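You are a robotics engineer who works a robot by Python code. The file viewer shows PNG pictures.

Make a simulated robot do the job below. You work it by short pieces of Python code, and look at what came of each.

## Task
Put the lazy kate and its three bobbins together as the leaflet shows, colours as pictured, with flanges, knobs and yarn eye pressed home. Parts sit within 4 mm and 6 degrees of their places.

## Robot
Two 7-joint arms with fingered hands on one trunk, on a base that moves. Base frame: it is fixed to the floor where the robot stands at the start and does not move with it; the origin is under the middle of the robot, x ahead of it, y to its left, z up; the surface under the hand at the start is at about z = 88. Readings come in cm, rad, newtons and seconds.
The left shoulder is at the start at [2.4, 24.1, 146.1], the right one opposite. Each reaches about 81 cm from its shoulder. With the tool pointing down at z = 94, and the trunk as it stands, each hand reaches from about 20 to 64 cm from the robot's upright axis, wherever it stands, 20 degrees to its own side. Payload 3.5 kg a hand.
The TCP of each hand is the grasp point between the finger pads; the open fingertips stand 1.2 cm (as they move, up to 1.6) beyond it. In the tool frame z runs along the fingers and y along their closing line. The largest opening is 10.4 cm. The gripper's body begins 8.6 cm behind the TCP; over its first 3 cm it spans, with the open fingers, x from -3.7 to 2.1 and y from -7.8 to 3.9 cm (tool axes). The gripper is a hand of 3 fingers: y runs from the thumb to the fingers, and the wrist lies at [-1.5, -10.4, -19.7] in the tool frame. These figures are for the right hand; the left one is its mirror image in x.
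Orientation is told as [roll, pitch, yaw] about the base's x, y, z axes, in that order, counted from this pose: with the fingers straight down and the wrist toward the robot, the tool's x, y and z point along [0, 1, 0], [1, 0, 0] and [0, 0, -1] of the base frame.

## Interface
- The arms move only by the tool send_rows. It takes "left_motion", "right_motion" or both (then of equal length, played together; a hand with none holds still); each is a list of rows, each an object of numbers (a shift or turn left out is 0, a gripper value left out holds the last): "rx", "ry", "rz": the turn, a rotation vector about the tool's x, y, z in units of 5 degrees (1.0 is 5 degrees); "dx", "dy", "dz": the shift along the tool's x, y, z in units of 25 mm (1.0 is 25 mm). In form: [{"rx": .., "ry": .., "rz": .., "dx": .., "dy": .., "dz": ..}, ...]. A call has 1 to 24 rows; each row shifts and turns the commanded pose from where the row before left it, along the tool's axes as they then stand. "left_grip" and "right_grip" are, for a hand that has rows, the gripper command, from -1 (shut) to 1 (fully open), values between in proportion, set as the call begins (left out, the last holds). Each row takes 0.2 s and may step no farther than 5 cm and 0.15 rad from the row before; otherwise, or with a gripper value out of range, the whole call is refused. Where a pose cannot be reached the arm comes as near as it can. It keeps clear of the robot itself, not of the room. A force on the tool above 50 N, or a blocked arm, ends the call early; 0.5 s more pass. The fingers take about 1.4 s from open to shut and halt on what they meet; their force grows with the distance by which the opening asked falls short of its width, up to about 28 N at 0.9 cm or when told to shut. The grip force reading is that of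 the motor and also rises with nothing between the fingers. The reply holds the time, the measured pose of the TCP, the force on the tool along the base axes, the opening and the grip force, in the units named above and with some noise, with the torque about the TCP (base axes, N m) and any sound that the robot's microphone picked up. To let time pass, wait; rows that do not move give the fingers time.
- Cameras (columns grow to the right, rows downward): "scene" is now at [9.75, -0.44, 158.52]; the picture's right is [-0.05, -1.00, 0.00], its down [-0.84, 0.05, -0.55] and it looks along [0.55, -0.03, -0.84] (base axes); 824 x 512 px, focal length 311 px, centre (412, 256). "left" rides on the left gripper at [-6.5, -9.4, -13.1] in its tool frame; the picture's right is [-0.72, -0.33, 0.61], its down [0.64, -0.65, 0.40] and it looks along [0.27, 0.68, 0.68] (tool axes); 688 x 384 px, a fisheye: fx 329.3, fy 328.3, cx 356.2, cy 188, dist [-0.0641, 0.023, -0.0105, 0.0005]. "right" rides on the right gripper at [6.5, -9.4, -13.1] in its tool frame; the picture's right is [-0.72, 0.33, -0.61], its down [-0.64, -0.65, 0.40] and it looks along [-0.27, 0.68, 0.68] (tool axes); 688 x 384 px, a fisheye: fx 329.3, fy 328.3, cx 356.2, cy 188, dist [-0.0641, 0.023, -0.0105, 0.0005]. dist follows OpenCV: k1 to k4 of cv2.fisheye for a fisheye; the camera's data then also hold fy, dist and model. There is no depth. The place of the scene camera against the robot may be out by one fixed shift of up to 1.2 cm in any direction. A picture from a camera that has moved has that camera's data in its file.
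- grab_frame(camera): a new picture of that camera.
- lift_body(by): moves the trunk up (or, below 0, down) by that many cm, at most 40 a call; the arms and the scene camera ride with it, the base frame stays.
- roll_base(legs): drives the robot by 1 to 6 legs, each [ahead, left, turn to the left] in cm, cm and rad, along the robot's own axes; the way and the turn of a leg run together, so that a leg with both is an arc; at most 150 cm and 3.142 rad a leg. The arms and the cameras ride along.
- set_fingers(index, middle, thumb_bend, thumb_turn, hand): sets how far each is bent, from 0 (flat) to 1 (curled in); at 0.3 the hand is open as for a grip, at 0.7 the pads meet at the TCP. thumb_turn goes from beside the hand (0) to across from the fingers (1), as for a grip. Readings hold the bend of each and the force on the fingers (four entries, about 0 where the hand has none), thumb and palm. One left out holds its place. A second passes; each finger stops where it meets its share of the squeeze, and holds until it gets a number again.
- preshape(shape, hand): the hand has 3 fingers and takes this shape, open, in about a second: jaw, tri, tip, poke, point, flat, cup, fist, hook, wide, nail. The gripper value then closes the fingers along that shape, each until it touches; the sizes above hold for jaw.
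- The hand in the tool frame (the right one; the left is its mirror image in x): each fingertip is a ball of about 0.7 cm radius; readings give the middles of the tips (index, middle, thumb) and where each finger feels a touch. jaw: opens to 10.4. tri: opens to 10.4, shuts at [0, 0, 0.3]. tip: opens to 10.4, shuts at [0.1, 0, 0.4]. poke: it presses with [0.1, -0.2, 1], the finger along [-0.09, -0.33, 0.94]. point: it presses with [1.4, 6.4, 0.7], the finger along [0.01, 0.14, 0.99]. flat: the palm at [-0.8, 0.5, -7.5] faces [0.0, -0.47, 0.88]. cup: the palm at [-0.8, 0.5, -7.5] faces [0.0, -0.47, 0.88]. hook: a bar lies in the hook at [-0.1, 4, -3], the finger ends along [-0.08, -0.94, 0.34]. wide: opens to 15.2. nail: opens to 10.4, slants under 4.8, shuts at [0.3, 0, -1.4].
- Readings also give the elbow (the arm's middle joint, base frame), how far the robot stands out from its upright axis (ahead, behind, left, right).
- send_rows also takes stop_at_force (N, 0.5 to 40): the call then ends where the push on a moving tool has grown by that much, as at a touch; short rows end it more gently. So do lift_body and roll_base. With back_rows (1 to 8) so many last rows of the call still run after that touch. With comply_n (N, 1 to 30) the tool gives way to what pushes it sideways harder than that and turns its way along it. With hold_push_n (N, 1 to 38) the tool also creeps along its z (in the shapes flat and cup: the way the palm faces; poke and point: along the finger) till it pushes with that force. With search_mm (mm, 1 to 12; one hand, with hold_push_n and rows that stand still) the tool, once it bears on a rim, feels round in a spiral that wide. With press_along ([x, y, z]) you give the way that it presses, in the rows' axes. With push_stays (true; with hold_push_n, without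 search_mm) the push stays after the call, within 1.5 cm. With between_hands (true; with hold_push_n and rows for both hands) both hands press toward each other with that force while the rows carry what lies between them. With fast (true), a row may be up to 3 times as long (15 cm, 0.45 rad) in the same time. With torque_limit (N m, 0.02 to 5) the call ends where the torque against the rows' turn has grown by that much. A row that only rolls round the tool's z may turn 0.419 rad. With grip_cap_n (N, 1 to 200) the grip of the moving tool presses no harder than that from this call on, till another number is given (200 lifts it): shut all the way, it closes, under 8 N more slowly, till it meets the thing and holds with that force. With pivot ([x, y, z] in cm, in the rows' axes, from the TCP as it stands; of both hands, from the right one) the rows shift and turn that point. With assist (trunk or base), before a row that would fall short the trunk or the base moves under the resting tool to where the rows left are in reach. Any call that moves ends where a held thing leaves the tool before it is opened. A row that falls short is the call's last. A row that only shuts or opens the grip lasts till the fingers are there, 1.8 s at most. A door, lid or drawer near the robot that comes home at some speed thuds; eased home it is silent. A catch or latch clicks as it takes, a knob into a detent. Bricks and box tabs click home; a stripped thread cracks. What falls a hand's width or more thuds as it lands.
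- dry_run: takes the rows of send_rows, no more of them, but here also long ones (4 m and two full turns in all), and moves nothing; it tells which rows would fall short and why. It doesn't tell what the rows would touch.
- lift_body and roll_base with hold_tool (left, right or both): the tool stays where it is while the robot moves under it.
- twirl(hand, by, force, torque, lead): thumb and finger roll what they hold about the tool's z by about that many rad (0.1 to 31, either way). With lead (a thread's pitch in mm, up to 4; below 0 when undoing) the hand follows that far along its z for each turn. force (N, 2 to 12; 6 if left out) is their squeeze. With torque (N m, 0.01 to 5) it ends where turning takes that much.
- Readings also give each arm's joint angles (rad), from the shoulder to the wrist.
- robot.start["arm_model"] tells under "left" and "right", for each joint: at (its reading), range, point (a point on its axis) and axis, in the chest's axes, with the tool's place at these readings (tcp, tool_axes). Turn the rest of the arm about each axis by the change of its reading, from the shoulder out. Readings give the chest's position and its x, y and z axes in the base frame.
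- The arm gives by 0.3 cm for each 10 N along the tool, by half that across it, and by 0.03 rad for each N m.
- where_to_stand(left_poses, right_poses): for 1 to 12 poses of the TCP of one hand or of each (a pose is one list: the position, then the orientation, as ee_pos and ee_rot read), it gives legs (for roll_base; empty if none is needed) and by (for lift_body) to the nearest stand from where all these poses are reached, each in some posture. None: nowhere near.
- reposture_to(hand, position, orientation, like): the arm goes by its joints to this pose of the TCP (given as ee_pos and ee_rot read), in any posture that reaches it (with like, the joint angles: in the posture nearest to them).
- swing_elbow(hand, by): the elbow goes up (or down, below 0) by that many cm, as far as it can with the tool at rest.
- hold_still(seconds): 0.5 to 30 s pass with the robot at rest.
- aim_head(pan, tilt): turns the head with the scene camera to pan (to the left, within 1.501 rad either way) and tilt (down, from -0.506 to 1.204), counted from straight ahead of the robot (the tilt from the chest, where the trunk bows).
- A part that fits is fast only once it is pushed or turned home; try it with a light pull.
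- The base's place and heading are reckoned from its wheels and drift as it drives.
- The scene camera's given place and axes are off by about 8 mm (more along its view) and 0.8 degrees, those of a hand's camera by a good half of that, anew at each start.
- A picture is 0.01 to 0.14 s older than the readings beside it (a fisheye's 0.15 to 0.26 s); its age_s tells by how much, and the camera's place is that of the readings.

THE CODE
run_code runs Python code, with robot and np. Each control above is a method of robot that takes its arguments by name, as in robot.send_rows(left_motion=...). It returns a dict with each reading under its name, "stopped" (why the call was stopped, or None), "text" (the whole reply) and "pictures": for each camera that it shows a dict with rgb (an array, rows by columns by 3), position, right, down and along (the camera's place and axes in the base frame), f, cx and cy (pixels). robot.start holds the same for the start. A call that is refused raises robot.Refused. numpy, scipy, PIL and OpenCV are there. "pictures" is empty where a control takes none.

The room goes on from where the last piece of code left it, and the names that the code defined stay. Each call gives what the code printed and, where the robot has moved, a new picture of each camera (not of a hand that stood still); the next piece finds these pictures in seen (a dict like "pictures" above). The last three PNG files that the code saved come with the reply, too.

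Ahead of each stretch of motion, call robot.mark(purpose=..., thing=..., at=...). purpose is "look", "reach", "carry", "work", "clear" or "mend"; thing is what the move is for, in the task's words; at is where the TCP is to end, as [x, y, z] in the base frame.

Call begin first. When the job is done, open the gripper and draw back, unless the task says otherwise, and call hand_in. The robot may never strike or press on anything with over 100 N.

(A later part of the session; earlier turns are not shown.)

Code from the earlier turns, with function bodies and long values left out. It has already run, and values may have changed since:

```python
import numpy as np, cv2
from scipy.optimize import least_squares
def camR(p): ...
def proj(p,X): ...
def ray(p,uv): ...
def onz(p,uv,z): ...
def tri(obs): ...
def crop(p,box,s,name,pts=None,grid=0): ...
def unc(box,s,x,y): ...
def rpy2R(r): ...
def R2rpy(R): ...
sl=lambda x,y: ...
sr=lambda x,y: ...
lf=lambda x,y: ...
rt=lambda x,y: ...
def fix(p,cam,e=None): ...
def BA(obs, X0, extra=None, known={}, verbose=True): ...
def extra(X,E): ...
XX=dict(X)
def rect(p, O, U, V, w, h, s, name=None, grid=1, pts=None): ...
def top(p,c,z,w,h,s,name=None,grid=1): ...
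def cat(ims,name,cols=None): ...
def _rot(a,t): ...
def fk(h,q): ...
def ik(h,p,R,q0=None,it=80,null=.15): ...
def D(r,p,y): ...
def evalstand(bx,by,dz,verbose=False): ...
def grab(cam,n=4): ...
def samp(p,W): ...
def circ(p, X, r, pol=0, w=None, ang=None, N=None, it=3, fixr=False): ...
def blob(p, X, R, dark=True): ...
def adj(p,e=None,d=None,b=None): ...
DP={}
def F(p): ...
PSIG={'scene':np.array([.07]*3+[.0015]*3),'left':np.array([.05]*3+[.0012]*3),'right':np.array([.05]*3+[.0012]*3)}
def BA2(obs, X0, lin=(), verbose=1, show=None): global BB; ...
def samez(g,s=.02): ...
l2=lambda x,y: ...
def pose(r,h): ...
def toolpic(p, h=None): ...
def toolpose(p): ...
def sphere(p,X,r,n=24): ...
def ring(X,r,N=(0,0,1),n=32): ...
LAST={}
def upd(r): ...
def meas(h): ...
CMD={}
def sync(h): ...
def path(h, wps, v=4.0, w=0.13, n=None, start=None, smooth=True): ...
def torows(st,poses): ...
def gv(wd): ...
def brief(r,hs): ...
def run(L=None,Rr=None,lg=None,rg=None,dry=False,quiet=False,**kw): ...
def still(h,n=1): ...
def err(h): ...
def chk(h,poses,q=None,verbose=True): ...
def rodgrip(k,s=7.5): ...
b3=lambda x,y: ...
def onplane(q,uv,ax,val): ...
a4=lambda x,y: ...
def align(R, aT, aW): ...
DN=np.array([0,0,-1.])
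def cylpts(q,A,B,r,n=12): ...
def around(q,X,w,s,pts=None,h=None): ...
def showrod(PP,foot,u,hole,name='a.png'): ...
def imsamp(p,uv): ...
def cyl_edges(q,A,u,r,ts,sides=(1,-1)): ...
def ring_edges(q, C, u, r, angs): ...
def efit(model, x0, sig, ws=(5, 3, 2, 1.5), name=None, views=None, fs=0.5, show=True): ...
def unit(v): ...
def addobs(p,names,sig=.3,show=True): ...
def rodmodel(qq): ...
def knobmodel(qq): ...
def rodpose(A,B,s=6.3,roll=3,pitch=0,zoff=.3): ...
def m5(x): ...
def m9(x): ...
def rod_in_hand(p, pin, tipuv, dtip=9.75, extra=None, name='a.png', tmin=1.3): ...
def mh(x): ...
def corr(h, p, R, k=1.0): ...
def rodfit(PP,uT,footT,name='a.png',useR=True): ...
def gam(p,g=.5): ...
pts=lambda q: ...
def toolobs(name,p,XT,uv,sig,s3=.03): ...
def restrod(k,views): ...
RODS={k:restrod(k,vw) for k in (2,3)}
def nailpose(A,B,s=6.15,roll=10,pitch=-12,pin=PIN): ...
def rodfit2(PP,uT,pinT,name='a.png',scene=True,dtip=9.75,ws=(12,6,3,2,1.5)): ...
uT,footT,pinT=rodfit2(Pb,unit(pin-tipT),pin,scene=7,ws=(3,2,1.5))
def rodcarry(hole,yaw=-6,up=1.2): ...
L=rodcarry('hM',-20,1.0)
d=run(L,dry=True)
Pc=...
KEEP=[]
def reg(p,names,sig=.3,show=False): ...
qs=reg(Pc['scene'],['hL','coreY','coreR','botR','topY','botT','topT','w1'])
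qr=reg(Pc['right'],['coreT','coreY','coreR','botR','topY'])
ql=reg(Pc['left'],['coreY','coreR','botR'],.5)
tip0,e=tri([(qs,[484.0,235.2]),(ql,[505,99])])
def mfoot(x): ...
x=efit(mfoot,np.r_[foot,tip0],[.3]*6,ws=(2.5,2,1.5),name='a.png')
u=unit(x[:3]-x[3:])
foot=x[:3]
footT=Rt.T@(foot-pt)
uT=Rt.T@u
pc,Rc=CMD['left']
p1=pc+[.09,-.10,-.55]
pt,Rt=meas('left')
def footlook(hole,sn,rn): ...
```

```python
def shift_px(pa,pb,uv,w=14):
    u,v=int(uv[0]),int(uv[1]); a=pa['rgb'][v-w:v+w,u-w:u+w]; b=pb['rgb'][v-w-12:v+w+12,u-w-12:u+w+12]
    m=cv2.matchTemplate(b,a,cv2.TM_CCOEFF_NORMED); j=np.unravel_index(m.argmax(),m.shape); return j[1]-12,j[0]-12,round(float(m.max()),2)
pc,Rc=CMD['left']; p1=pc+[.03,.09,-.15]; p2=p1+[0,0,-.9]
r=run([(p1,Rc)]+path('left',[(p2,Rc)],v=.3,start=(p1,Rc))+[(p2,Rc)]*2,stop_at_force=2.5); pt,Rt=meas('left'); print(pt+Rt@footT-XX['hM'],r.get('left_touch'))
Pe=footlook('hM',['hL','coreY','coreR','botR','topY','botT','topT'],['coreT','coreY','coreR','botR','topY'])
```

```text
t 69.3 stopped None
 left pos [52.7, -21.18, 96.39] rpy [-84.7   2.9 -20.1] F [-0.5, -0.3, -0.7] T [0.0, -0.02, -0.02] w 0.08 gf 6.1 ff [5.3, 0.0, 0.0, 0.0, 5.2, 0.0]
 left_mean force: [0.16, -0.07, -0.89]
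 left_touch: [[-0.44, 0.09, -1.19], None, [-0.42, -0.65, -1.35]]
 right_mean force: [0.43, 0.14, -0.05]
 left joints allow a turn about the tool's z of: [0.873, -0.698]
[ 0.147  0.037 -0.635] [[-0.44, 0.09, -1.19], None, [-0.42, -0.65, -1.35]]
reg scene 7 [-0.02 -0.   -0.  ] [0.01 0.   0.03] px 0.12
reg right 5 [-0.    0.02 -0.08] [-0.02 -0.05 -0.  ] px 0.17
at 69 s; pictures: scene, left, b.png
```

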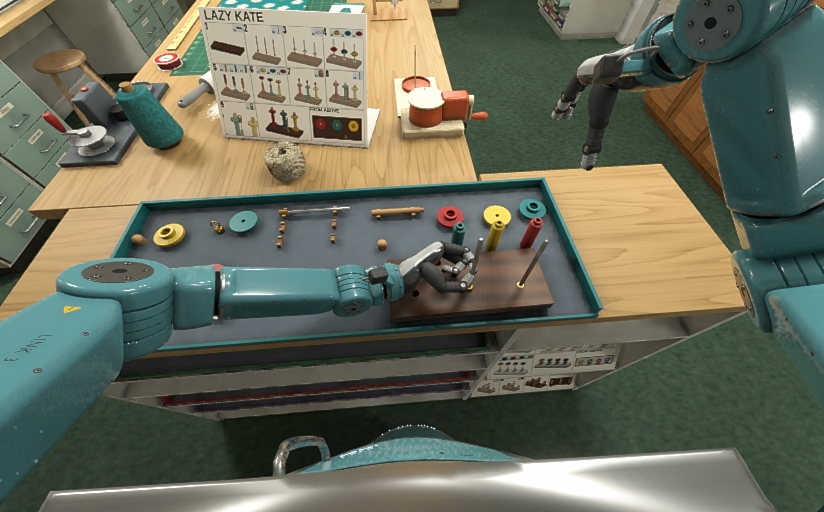

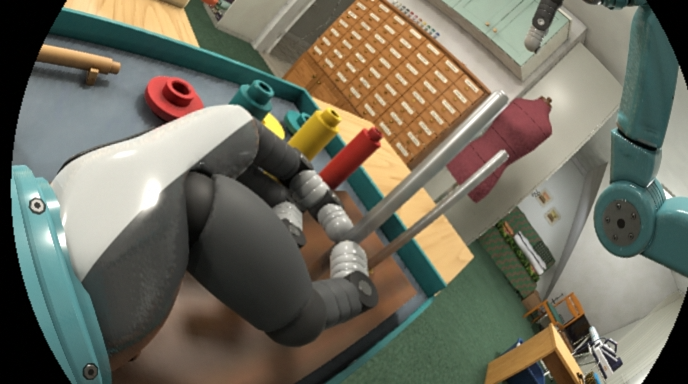

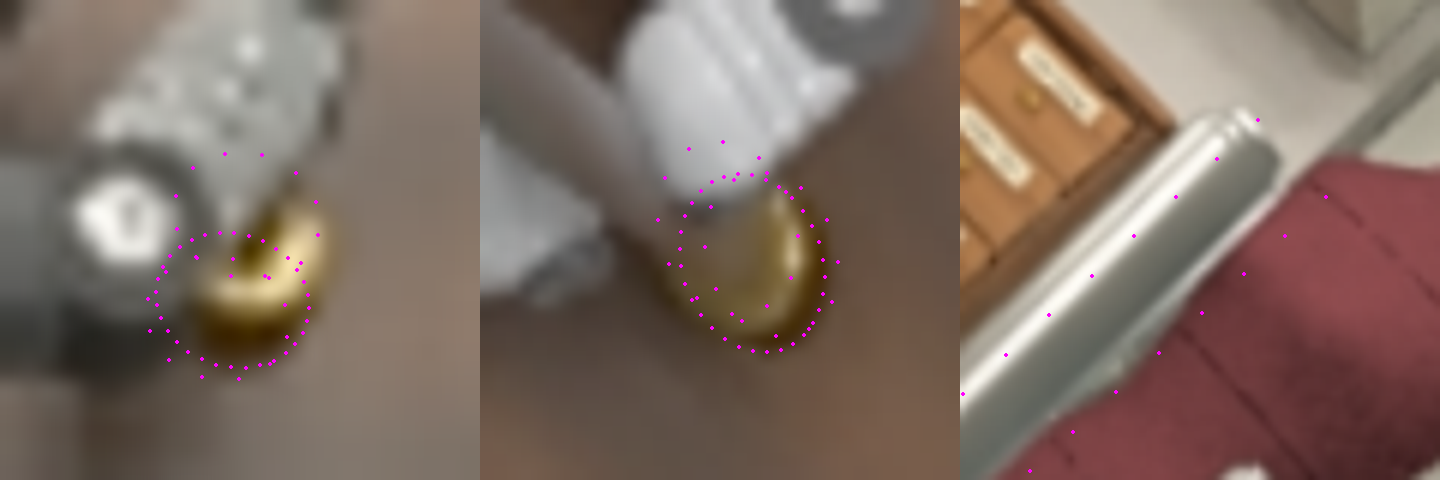

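```python
def seat(dz,dxy=(0,0),roll=9):
    pc,Rc=CMD['left']; pinW=pc+Rc@pinT; L=[]; ax=unit(np.r_[Rc[:2,1],0])
    for f in np.linspace(0,1,6)[1:]:
        Rk=_rot(ax,np.radians(roll*f))@Rc; L.append((pinW+np.r_[dxy,0]*min(1,2*f)+[0,0,-dz*f]-Rk@pinT,Rk))
    return run(L+[L[-1]],stop_at_force=2.5)
r=seat(1.3,(-.1,0)); print(r['left_joint angles'])
def letgo(thing,back=2.5):
    p0,Q0=CMD['left']
    robot.mark(purpose='clear',thing=thing,at=list(p0-back*Q0[:,2]))
    r=run(still('left',1),lg=gv(1.9),quiet=True); print(r['left_fingertips'],r.get('left_touch'))
    return run(path('left',[(p0-back*Q0[:,2]+[0,0,.2],Q0)],v=1.3),quiet=True)
if not r['stopped']:
    r=letgo('second rod'); print(r['left_joint angles'])
    A,B=[v.copy() for v in RODS[3]]; A[2]=B[2]=90.14
    tcp,Rg=nailpose(A,B,s=6.3,roll=8); print(tcp,np.degrees(R2rpy(Rg)))
    L=path('left',[([53.5,-10,102],D(-64,2,-26)),([58,0,102],D(-40,-4,-22)),([68,9,98],D(-6,-9,-5)),(tcp+[0,0,2.6],Rg)],v=4.2,w=.135); L+=[L[-1]]
    d=run(L,dry=True)
    ps=grab('scene'); qs=F(ps); around(qs,XX['hM']+[0,0,7],40,10,np.vstack([cylpts(qs,XX['hM'],XX['hM']+[0,0,13.9],.35,15),proj(qs,ring(XX['hM'],.71))])).save('a.png')
```

```text
t 70.7 stopped None
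 left pos [52.6, -21.35, 95.13] rpy [-76.1   3.  -19.7] F [0.4, 0.1, 1.6] T [0.01, 0.0, 0.03] w 0.08 gf 6.0 ff [5.5, 0.0, 0.0, 0.1, 5.6, 0.0]
 left_touch: [[-0.41, 0.09, -1.14], None, [-0.42, -0.76, -1.28]]
 left joints allow a turn about the tool's z of: [1.047, -2.443]
[1.025, 0.353, -1.773, 1.473, 1.033, 0.199, 1.419]
[[-0.32, 1.67, -1.32], [0.92, -0.38, -4.78], [-0.21, -1.84, -1.51]] None
[1.091, 0.405, -1.831, 1.504, 1.023, 0.239, 1.484]
[74.678 14.685 88.887] [  8.    -12.      4.471]
dry 16 every row is in reach
left fingertips at the last pose, as now bent (base frame): [[76.1, 14.3, 93.1], [73.3, 14.8, 96.1], [72.7, 14.0, 92.5]]
at 73 s; pictures: scene, left, a.png
```

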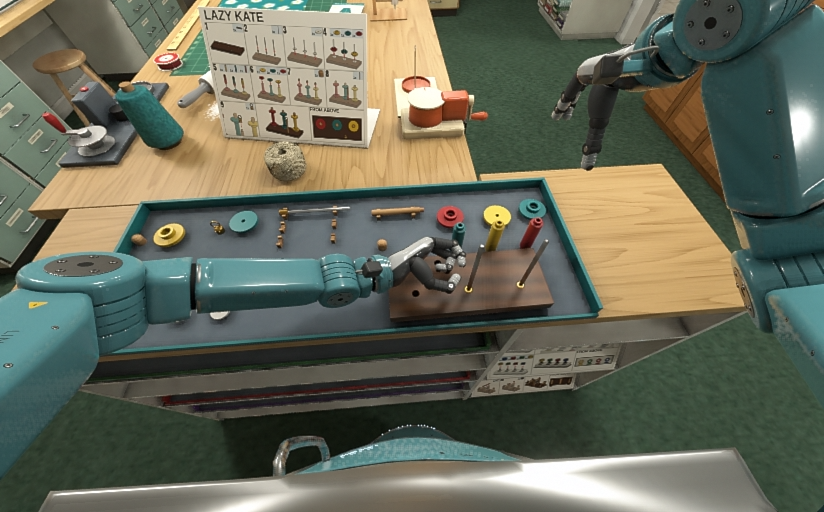

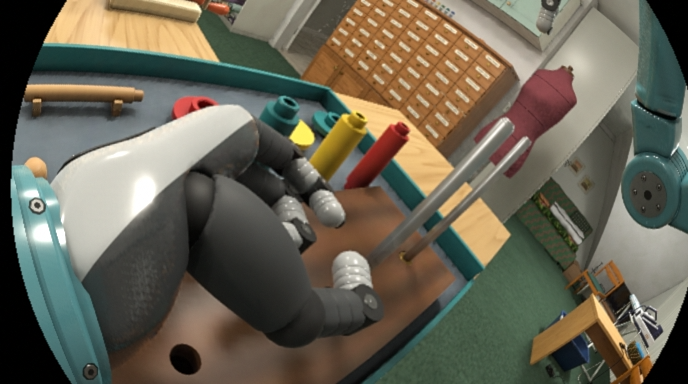

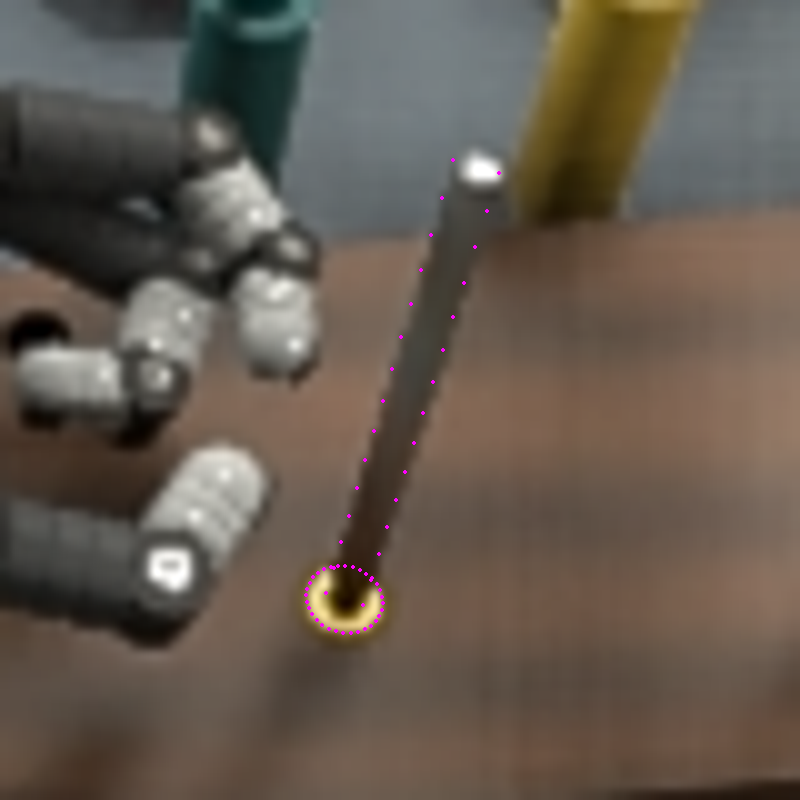

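```python
robot.mark(purpose='reach',thing='third rod',at=list(tcp))
r=run(L); print(err('left'),r['left_fingertips'],r['left_joint angles'])
Pa={c:grab(c,4) for c in ['scene','left']}
q=F(Pa['left']); crop(Pa['left'],(230,40,560,344),4,'a.png',np.vstack([cylpts(q,A,B,.35,30)]+[sphere(toolpic(Pa['left']),t,.7) for t in np.array(r['left_fingertips'])]))
```

```text
t 76.6 stopped None
 left pos [74.6, 14.64, 91.41] rpy [  8.1 -12.2   4.2] F [0.3, 0.0, 0.7] T [-0.02, -0.01, -0.01] w 1.93 gf 0.0 ff [0.1, 0.0, 0.0, 0.1, 0.0, 0.1]
 left joints allow a turn about the tool's z of: [0.698, -1.396]
(array([ 0.082,  0.124, -0.047]), array([ 0.08, -0.17, -0.12])) [[-0.32, 1.67, -1.32], [0.9, -0.41, -4.71], [-0.36, -1.85, -1.55]] [1.552, 0.485, -2.162, 1.388, 0.469, -0.845, 1.684]
at 77 s; pictures: scene, left, a.png
```

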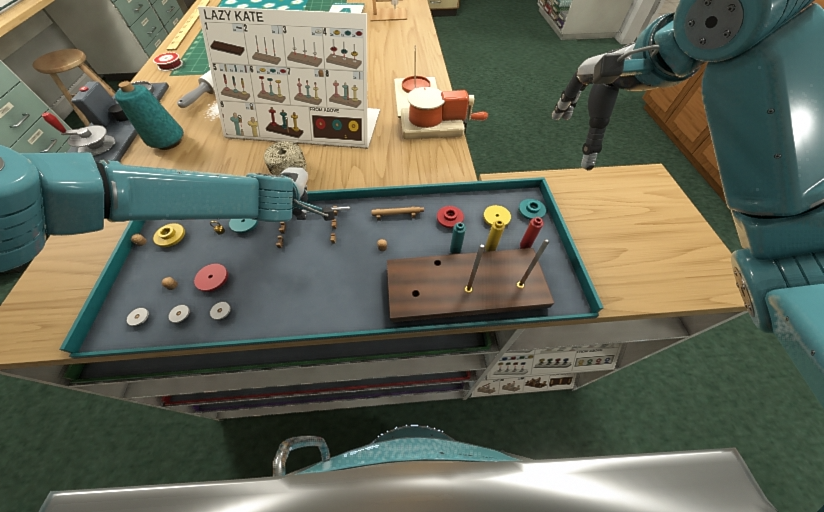

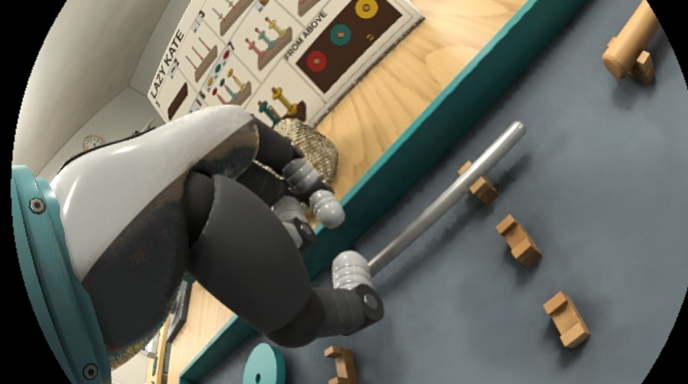

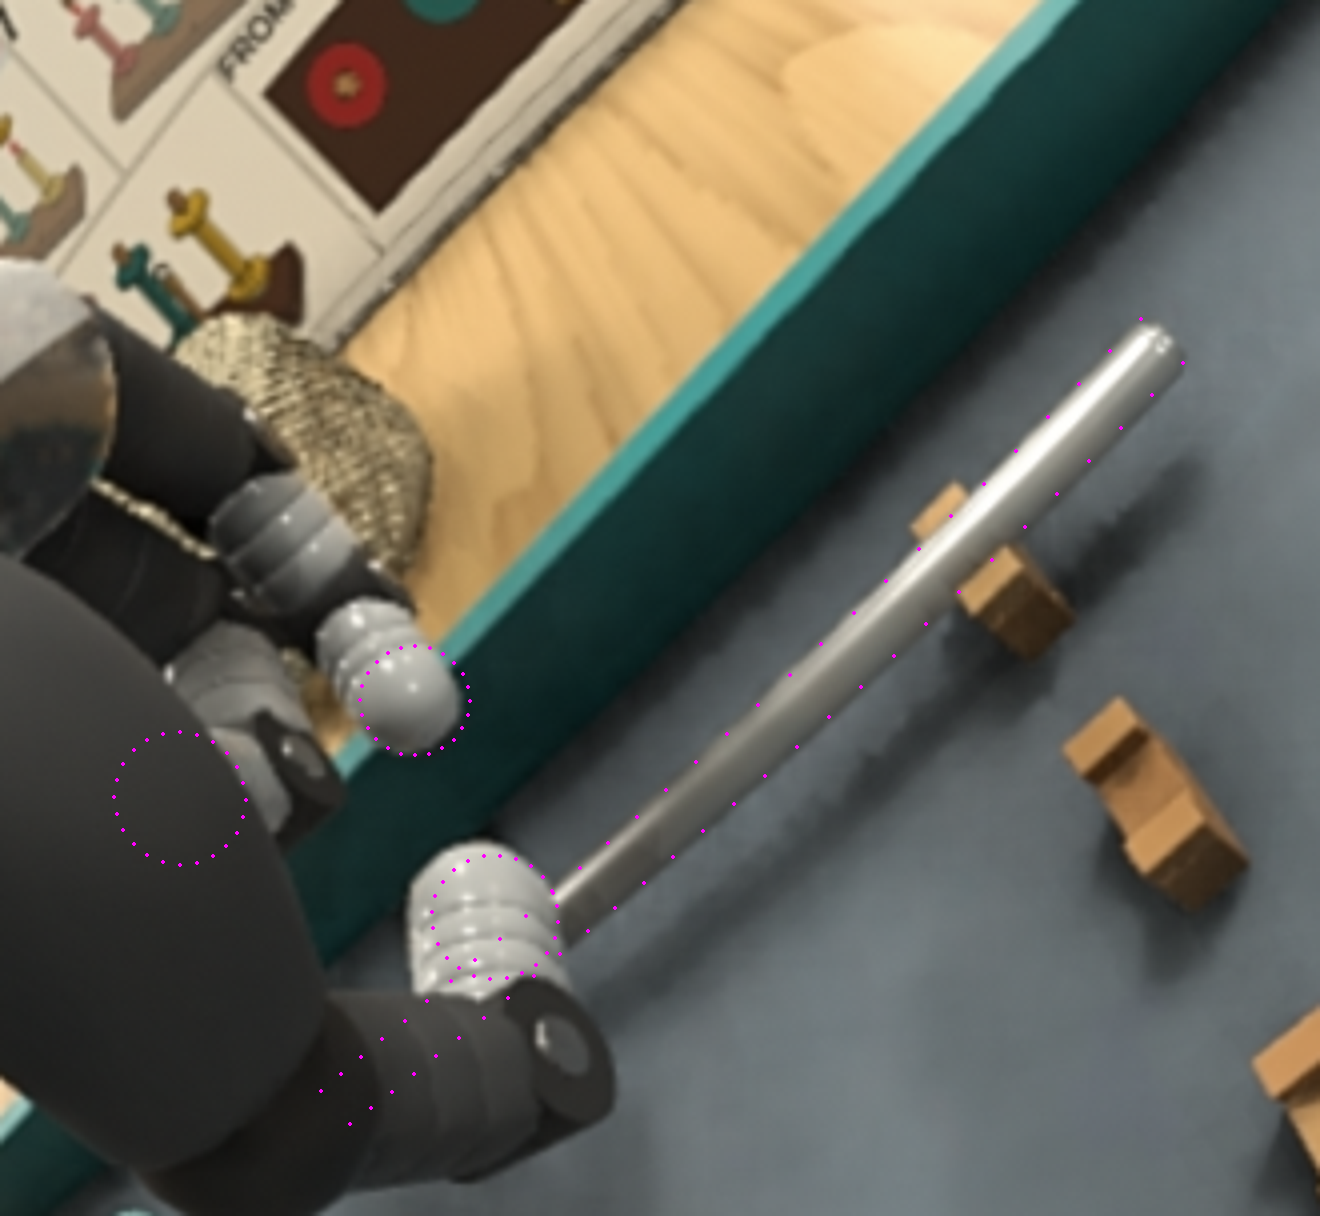

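```python
tcp2=tcp+[-.14,-.08,0]
L=path('left',[(tcp2,Rg)],v=1.2); r=run(L+[L[-1]]); print(err('left'),r.get('left_touch'))
if not r.get('left_touch'):
    r=run(still('left',3),lg=-1,grip_cap_n=6); print(err('left'),r['left_fingertips'],r.get('left_touch'))
    T=r.get('left_touch')
    if T and T[0] and T[2] and abs(T[0][2]+1.35)<.25 and abs(T[2][2]+1.4)<.25:
        p0,Q0=CMD['left']
        robot.mark(purpose='carry',thing='third rod',at=[52,-11.4,95.5])
        r=run(path('left',[(p0+[0,0,2.5],Q0)],v=.9)); print(err('left'),r['left_fingertips'],r.get('left_touch'))
Pb={c:grab(c,4) for c in ['scene','left']}
crop(Pb['left'],(280,50,560,300),4,'a.png',grid=10)
```

```text
t 77.7 stopped None
 left pos [74.56, 14.45, 88.87] rpy [  8.  -12.2   4.2] F [-0.3, -0.2, -0.1] T [-0.01, 0.0, 0.01] w 1.93 gf 0.1 ff [0.0, 0.1, 0.0, 0.1, 0.0, 0.0]
 left joints allow a turn about the tool's z of: [0.698, -1.222]
(array([0.007, 0.007, 0.012]), array([-0.03, -0.1 , -0.16])) None
t 79.6 stopped None
 left pos [74.59, 14.49, 88.89] rpy [  8.  -12.2   4.2] F [0.9, 0.3, -0.1] T [-0.04, 0.0, 0.01] w 0.35 gf 5.8 ff [5.0, 0.1, 0.0, 0.0, 3.5, 0.0]
 left_mean force: [0.52, -0.12, 0.04]
 left_touch: [[-0.47, 0.13, -1.3], None, [-0.28, -0.59, -1.45]]
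 right_mean force: [-0.01, -0.01, -0.02]
 left joints allow a turn about the tool's z of: [0.698, -1.222]
(array([0.031, 0.042, 0.03 ]), array([-0.04, -0.1 , -0.12])) [[-0.41, 0.62, -1.36], [0.82, -0.38, -5.6], [-0.27, -1.25, -1.58]] [[-0.47, 0.13, -1.3], None, [-0.28, -0.59, -1.45]]
t 80.8 stopped None
 left pos [74.67, 14.64, 91.35] rpy [  8.1 -12.3   4.2] F [-0.6, 0.7, -0.4] T [0.0, 0.0, -0.01] w 0.32 gf 5.4 ff [4.1, 0.0, 0.0, 0.0, 4.2, 0.0]
 left_touch: [[-0.31, 0.09, -1.35], None, [-0.3, -0.6, -1.42]]
 left joints allow a turn about the tool's z of: [0.698, -1.396]
(array([ 0.136, -0.065,  0.063]), array([ 0.05, -0.14, -0.24])) [[-0.4, 0.58, -1.42], [0.82, -0.3, -5.83], [-0.24, -1.2, -1.6]] [[-0.31, 0.09, -1.35], None, [-0.3, -0.6, -1.42]]
at 81 s; pictures: scene, left, a.png
```

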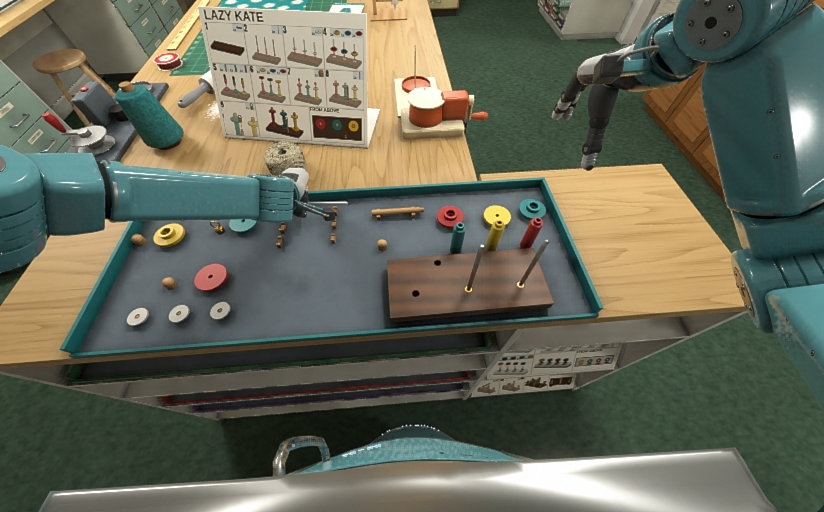

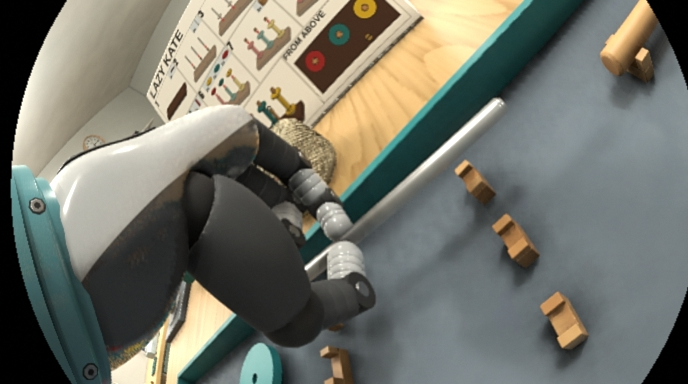

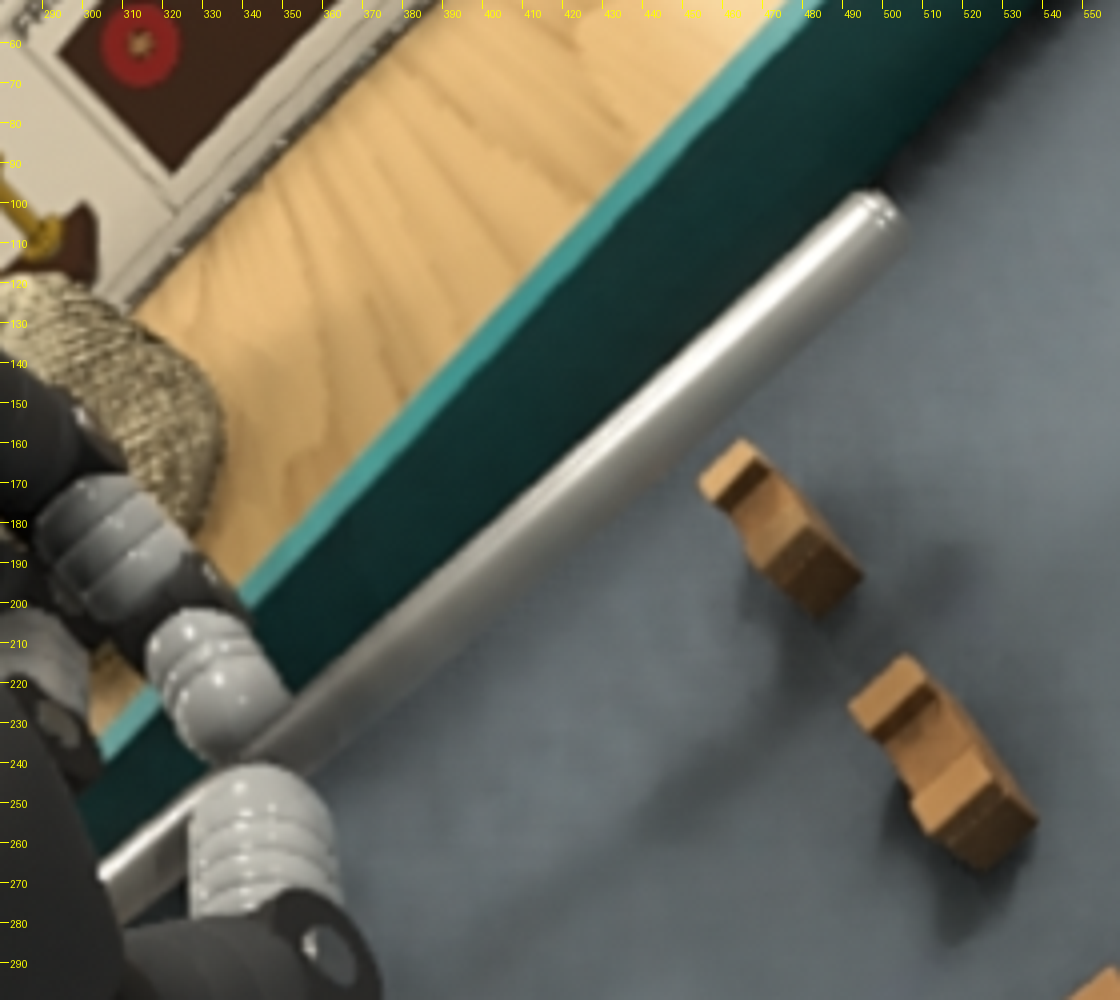

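```python
pin=np.array([-.31,-.25,-1.36]); tipT=rod_in_hand(Pb['left'],pin,[501.5,102],9.55)
uT=unit(pin-tipT); print(uT); uT=unit([.995,.055,.08]); footT=pin+6.35*uT; pinT=pin
p0,Q0=CMD['left']
Ri=align(D(-82,0,-22),uT,DN); pi_=XX['hL']+[0,0,1.0]-Ri@footT; print(pi_,np.degrees(R2rpy(Ri)))
L=path('left',[(p0+[-3,-.5,4],D(2,-10,2)),([62,7,100.5],D(-35,-5,-10)),(pi_+[1,4.5,2.0],D(-74,0,-22)),(pi_,Ri)],v=3.4,w=.115); L+=[L[-1]]*2
d=run(L,dry=True)
if 'every row' in d['text']:
    r=run(L); print(r['left_fingertips'],r.get('left_touch'),err('left'),r['left_joint angles'])
    Pc={c:grab(c,8) for c in ['scene','left','right']}
    pt,Rt=toolpose(Pc['left']); showrod(Pc,pt+Rt@footT,Rt@uT,XX['hL'])
```

```text
tip candidates [array([-9.792, -0.709, -2.404]), array([-9.209, -2.196, -4.228])]
[0.993 0.048 0.109]
[ 51.749 -11.469  98.543] [-85.403   3.154 -22.094]
dry 19 every row is in reach
left fingertips at the last pose, as now bent (base frame): [[52.8, -10.4, 98.9], [53.6, -5.9, 98.1], [51.2, -9.5, 98.8]]
t 84.8 stopped None
 left pos [51.62, -11.37, 98.52] rpy [-85.1   2.9 -22.2] F [0.6, -0.1, -0.4] T [-0.02, -0.01, 0.0] w 0.25 gf 6.5 ff [4.4, 0.1, 0.1, 0.1, 4.5, 0.1]
 left_mean force: [0.11, -0.28, -1.22]
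 left_touch: [[-0.46, 0.26, -1.32], None, [-0.35, -0.64, -1.35]]
 right_mean force: [0.19, -0.3, -0.03]
 left joints allow a turn about the tool's z of: [1.396, -0.873]
[[-0.4, 0.58, -1.42], [0.82, -0.3, -5.83], [-0.18, -1.1, -1.54]] [[-0.46, 0.26, -1.32], None, [-0.35, -0.64, -1.35]] (array([-0.099,  0.124, -0.068]), array([ 0.18, -0.37, -0.09])) [1.196, 0.586, -2.019, 1.592, 0.909, 0.55, 1.707]
at 85 s; pictures: scene, left, a.png
```

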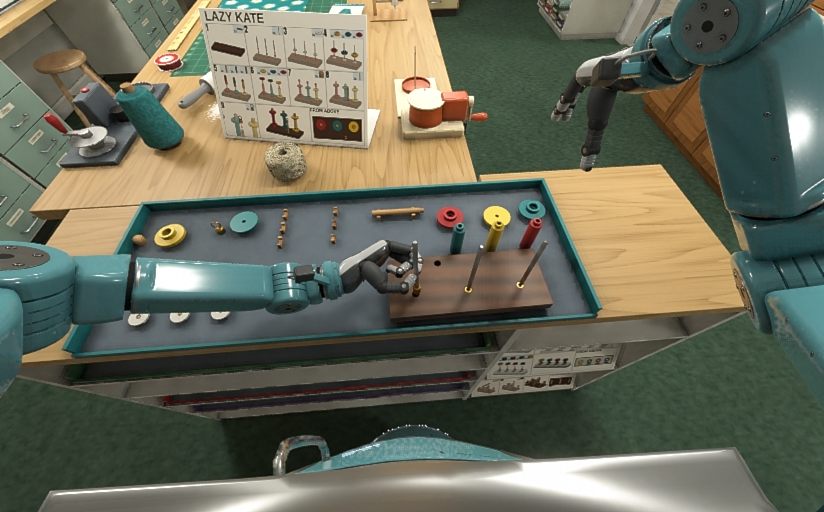

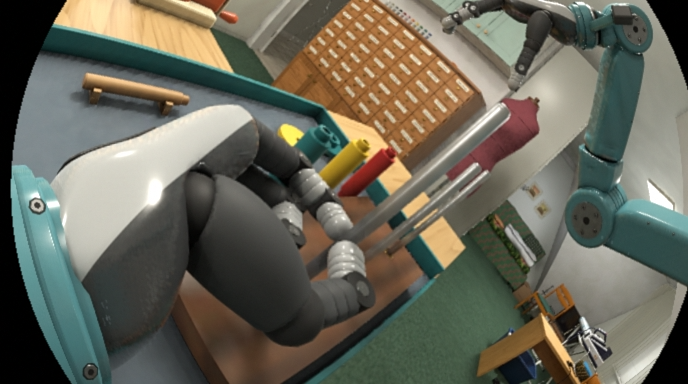

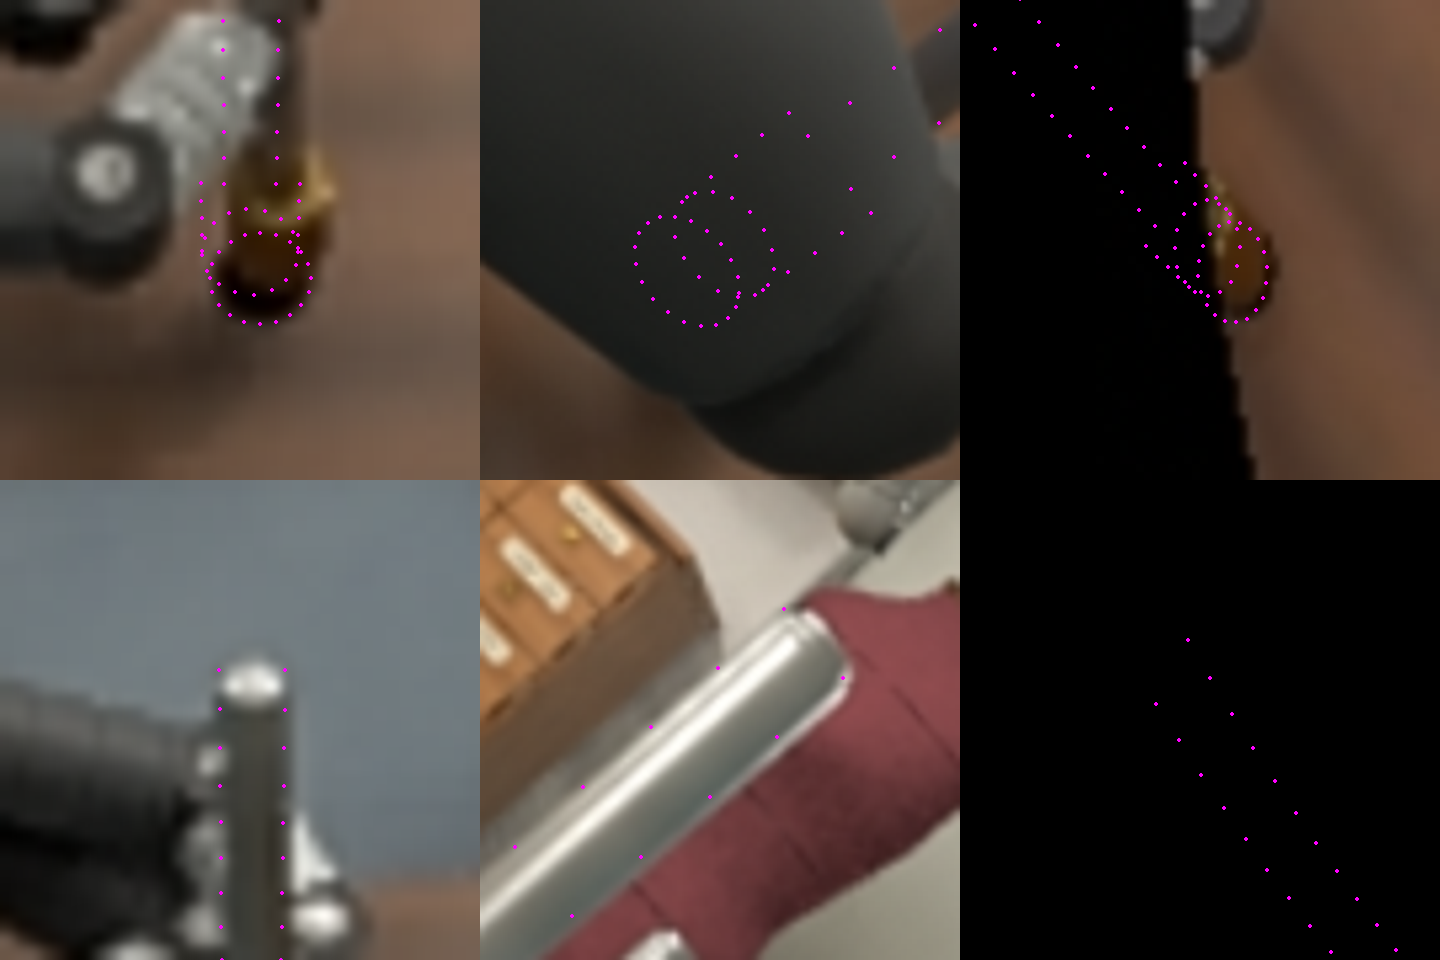

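```python
SN=['hP','coreT','coreY','coreR','botR','topY','botT','topT','botY']; RN=['hP','coreT','coreY','coreR','botR','topY']
qs=reg(Pc['scene'],SN); qr=reg(Pc['right'],RN); ql=F(Pc['left']); print(LAST['chest position'])
pt,Rt=toolpose(Pc['left']); foot=pt+Rt@footT+[0.1,-.33,0]; u=Rt@uT
tip0,e=tri([(qs,[415.0,242.3]),(ql,[506,107])]); print(tip0,e,foot-15.9*u)
def mfoot(x):
    A=x[:3]; u=unit(x[3:6]-A); o=[]
    o+=[(ql,*cyl_edges(ql,A,u,.35,np.linspace(8,15.2,14))),(ql,*cyl_edges(ql,A,u,.35,np.linspace(4,5,4))),(ql,*ring_edges(ql,A+15.9*u,u,.25,[150,180,210]))]
    o+=[(qs,*cyl_edges(qs,A,u,.35,np.linspace(9,15,10))),(qs,*cyl_edges(qs,A,u,.665,np.linspace(.3,1.7,5))),(qs,*ring_edges(qs,A+.05*u,u,.65,np.linspace(-60,60,9)))]
    o+=[(qr,*ring_edges(qr,A+.05*u,u,.65,np.linspace(-30,70,9)))]
    return o
x=efit(mfoot,np.r_[foot,tip0],[.3,.3,.1,.3,.3,.1],ws=(2.5,2,1.5),name='a.png'); u=unit(x[:3]-x[3:]); foot=x[:3]; print(u,foot-XX['hL'])
cat([around(gam(q,.7),XX['hL']+[0,0,1],w,240/w,np.vstack([proj(q,ring(XX['hL'],.71)),proj(q,ring(foot,.665,u,16)),proj(q,ring(foot-2*u,.665,u,16))])) for q,w in ((qs,12),(qr,18))],'b.png')
```

```text
reg scene 9 [-0.01 -0.    0.  ] [ 0.01 -0.01  0.02] px 0.07
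reg right 6 [ 0.    0.03 -0.09] [-0.02 -0.05 -0.01] px 0.16
[15.61, -9.38, 129.43]
[ 51.724 -10.08  108.414] [[-0.3, -0.9], [0.5, 3.1]] [ 51.979 -10.389 108.462]
fit [ 52.115 -10.433  92.63   51.73  -10.001 108.414] sd [0.029 0.036 0.023 0.014 0.033 0.1  ] med px 0.27 n 83
[ 0.024 -0.027 -0.999] [ 0.075 -0.282  1.006]
at 85 s; pictures: a.png, b.png
```

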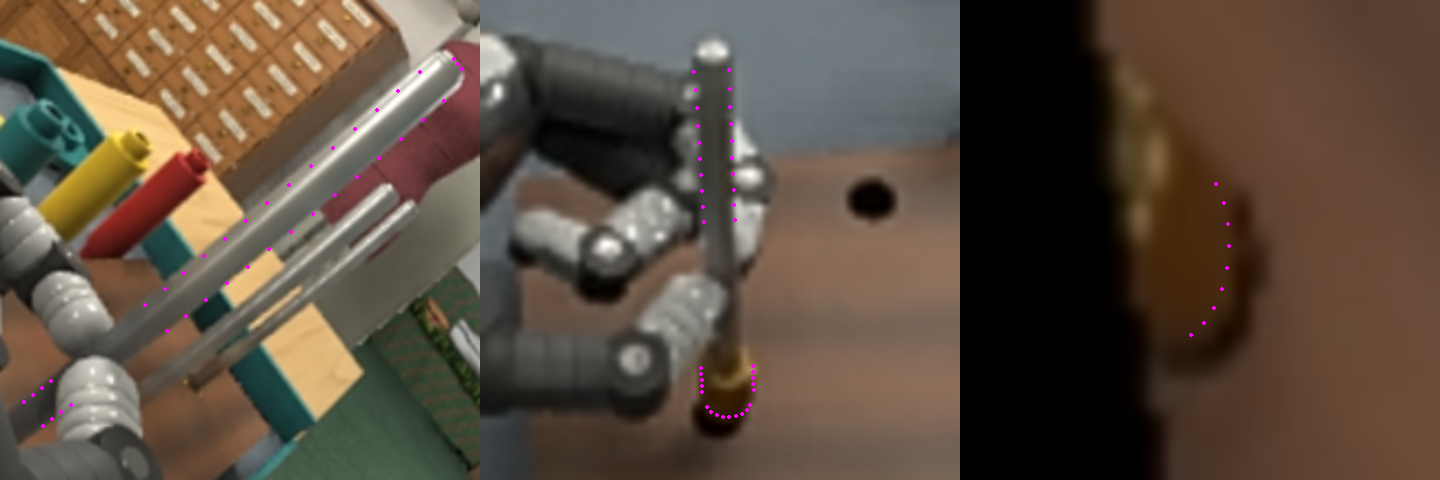

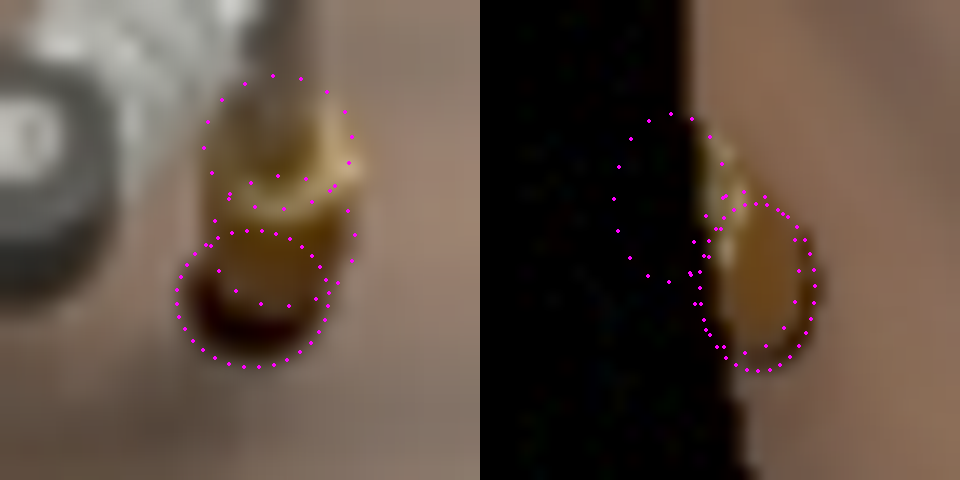

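```python
footT=Rt.T@(foot-pt); uT=Rt.T@u
Ri=align(Rt,uT,unit([.005,-.015,-1])); pi_=XX['hL']+[0,0,.25]-Ri@footT
pc,Rc=corr('left',pi_,Ri,.6)
r=run(path('left',[(pc,Rc)],v=.35)+[(pc,Rc)]); pt,Rt=meas('left'); print(pt+Rt@footT-XX['hL'],err('left'))
Pd=footlook('hL',SN,RN)
```

```text
t 86.0 stopped None
 left pos [51.8, -11.21, 97.53] rpy [-85.1   4.  -22.2] F [0.0, -0.1, -1.3] T [-0.04, -0.01, -0.02] w 0.25 gf 6.3 ff [4.5, 0.1, 0.0, 0.1, 4.4, 0.0]
 left_touch: [[-0.43, 0.23, -1.29], None, [-0.33, -0.66, -1.41]]
 left joints allow a turn about the tool's z of: [1.222, -0.873]
[-0.023 -0.069  0.307] (array([-0.09 ,  0.027,  0.019]), array([-0.11, -0.31,  0.04]))
reg scene 9 [-0.01 -0.    0.01] [ 0.   -0.01  0.01] px 0.12
reg right 6 [ 0.    0.02 -0.09] [-0.02 -0.05  0.  ] px 0.16
at 86 s; pictures: scene, left, b.png
```

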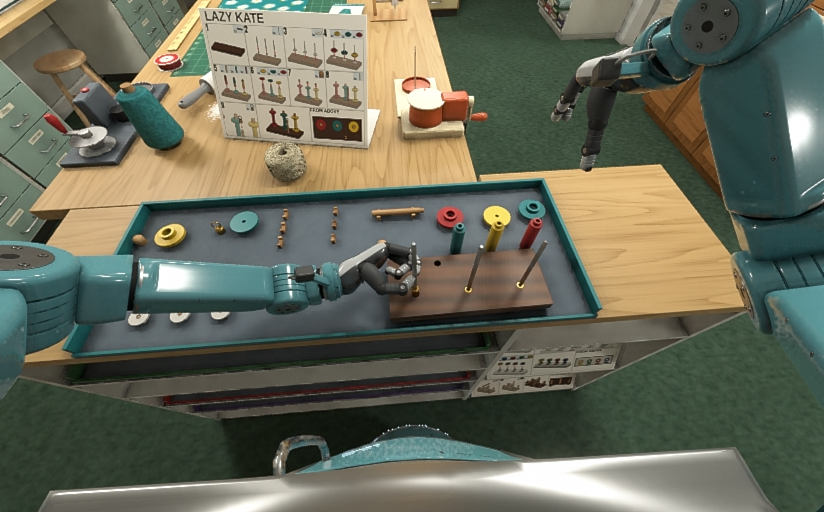

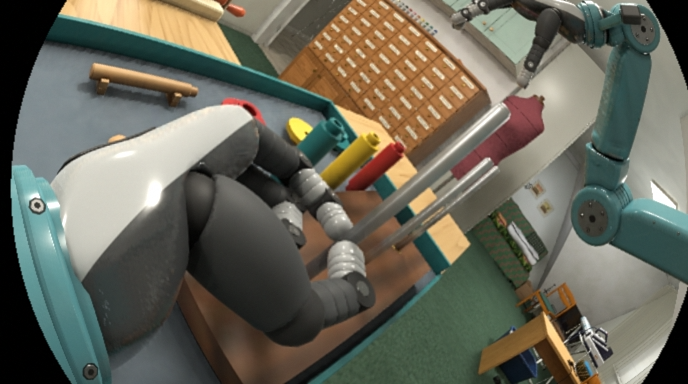

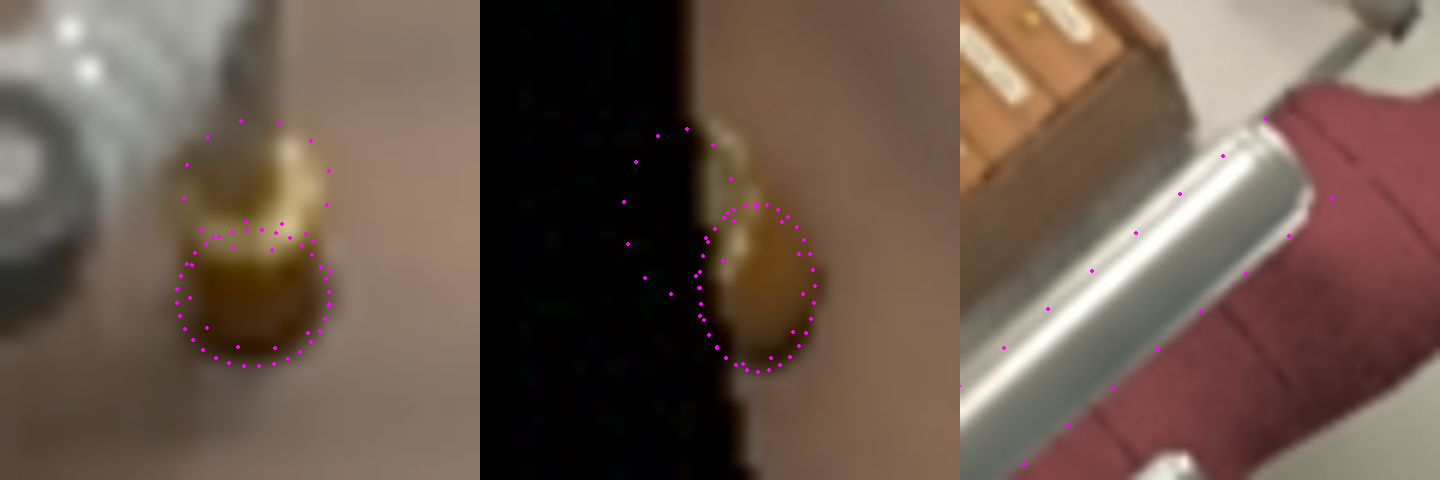

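```python
pc,Rc=CMD['left']; p2=pc+[0,0,-1.05]
r=run(path('left',[(p2,Rc)],v=.3)+[(p2,Rc)],stop_at_force=2.5); pt,Rt=meas('left'); print(pt+Rt@footT-XX['hL'],r.get('left_touch'))
Pe=footlook('hL',SN,RN)
```

```text
t 87.4 stopped None
 left pos [51.74, -11.22, 96.57] rpy [-85.2   3.9 -22.1] F [0.0, 0.3, -0.9] T [-0.01, 0.01, 0.01] w 0.27 gf 6.4 ff [4.7, 0.1, 0.0, 0.0, 4.6, 0.0]
 left_touch: [[-0.46, 0.18, -1.26], None, [-0.38, -0.58, -1.44]]
 left joints allow a turn about the tool's z of: [1.222, -0.873]
[ 0.135 -0.039 -0.801] [[-0.46, 0.18, -1.26], None, [-0.38, -0.58, -1.44]]
reg scene 9 [-0.01 -0.    0.01] [ 0.   -0.01  0.01] px 0.1
reg right 6 [ 0.01  0.02 -0.09] [-0.02 -0.04 -0.  ] px 0.17
at 87 s; pictures: scene, left, b.png
```

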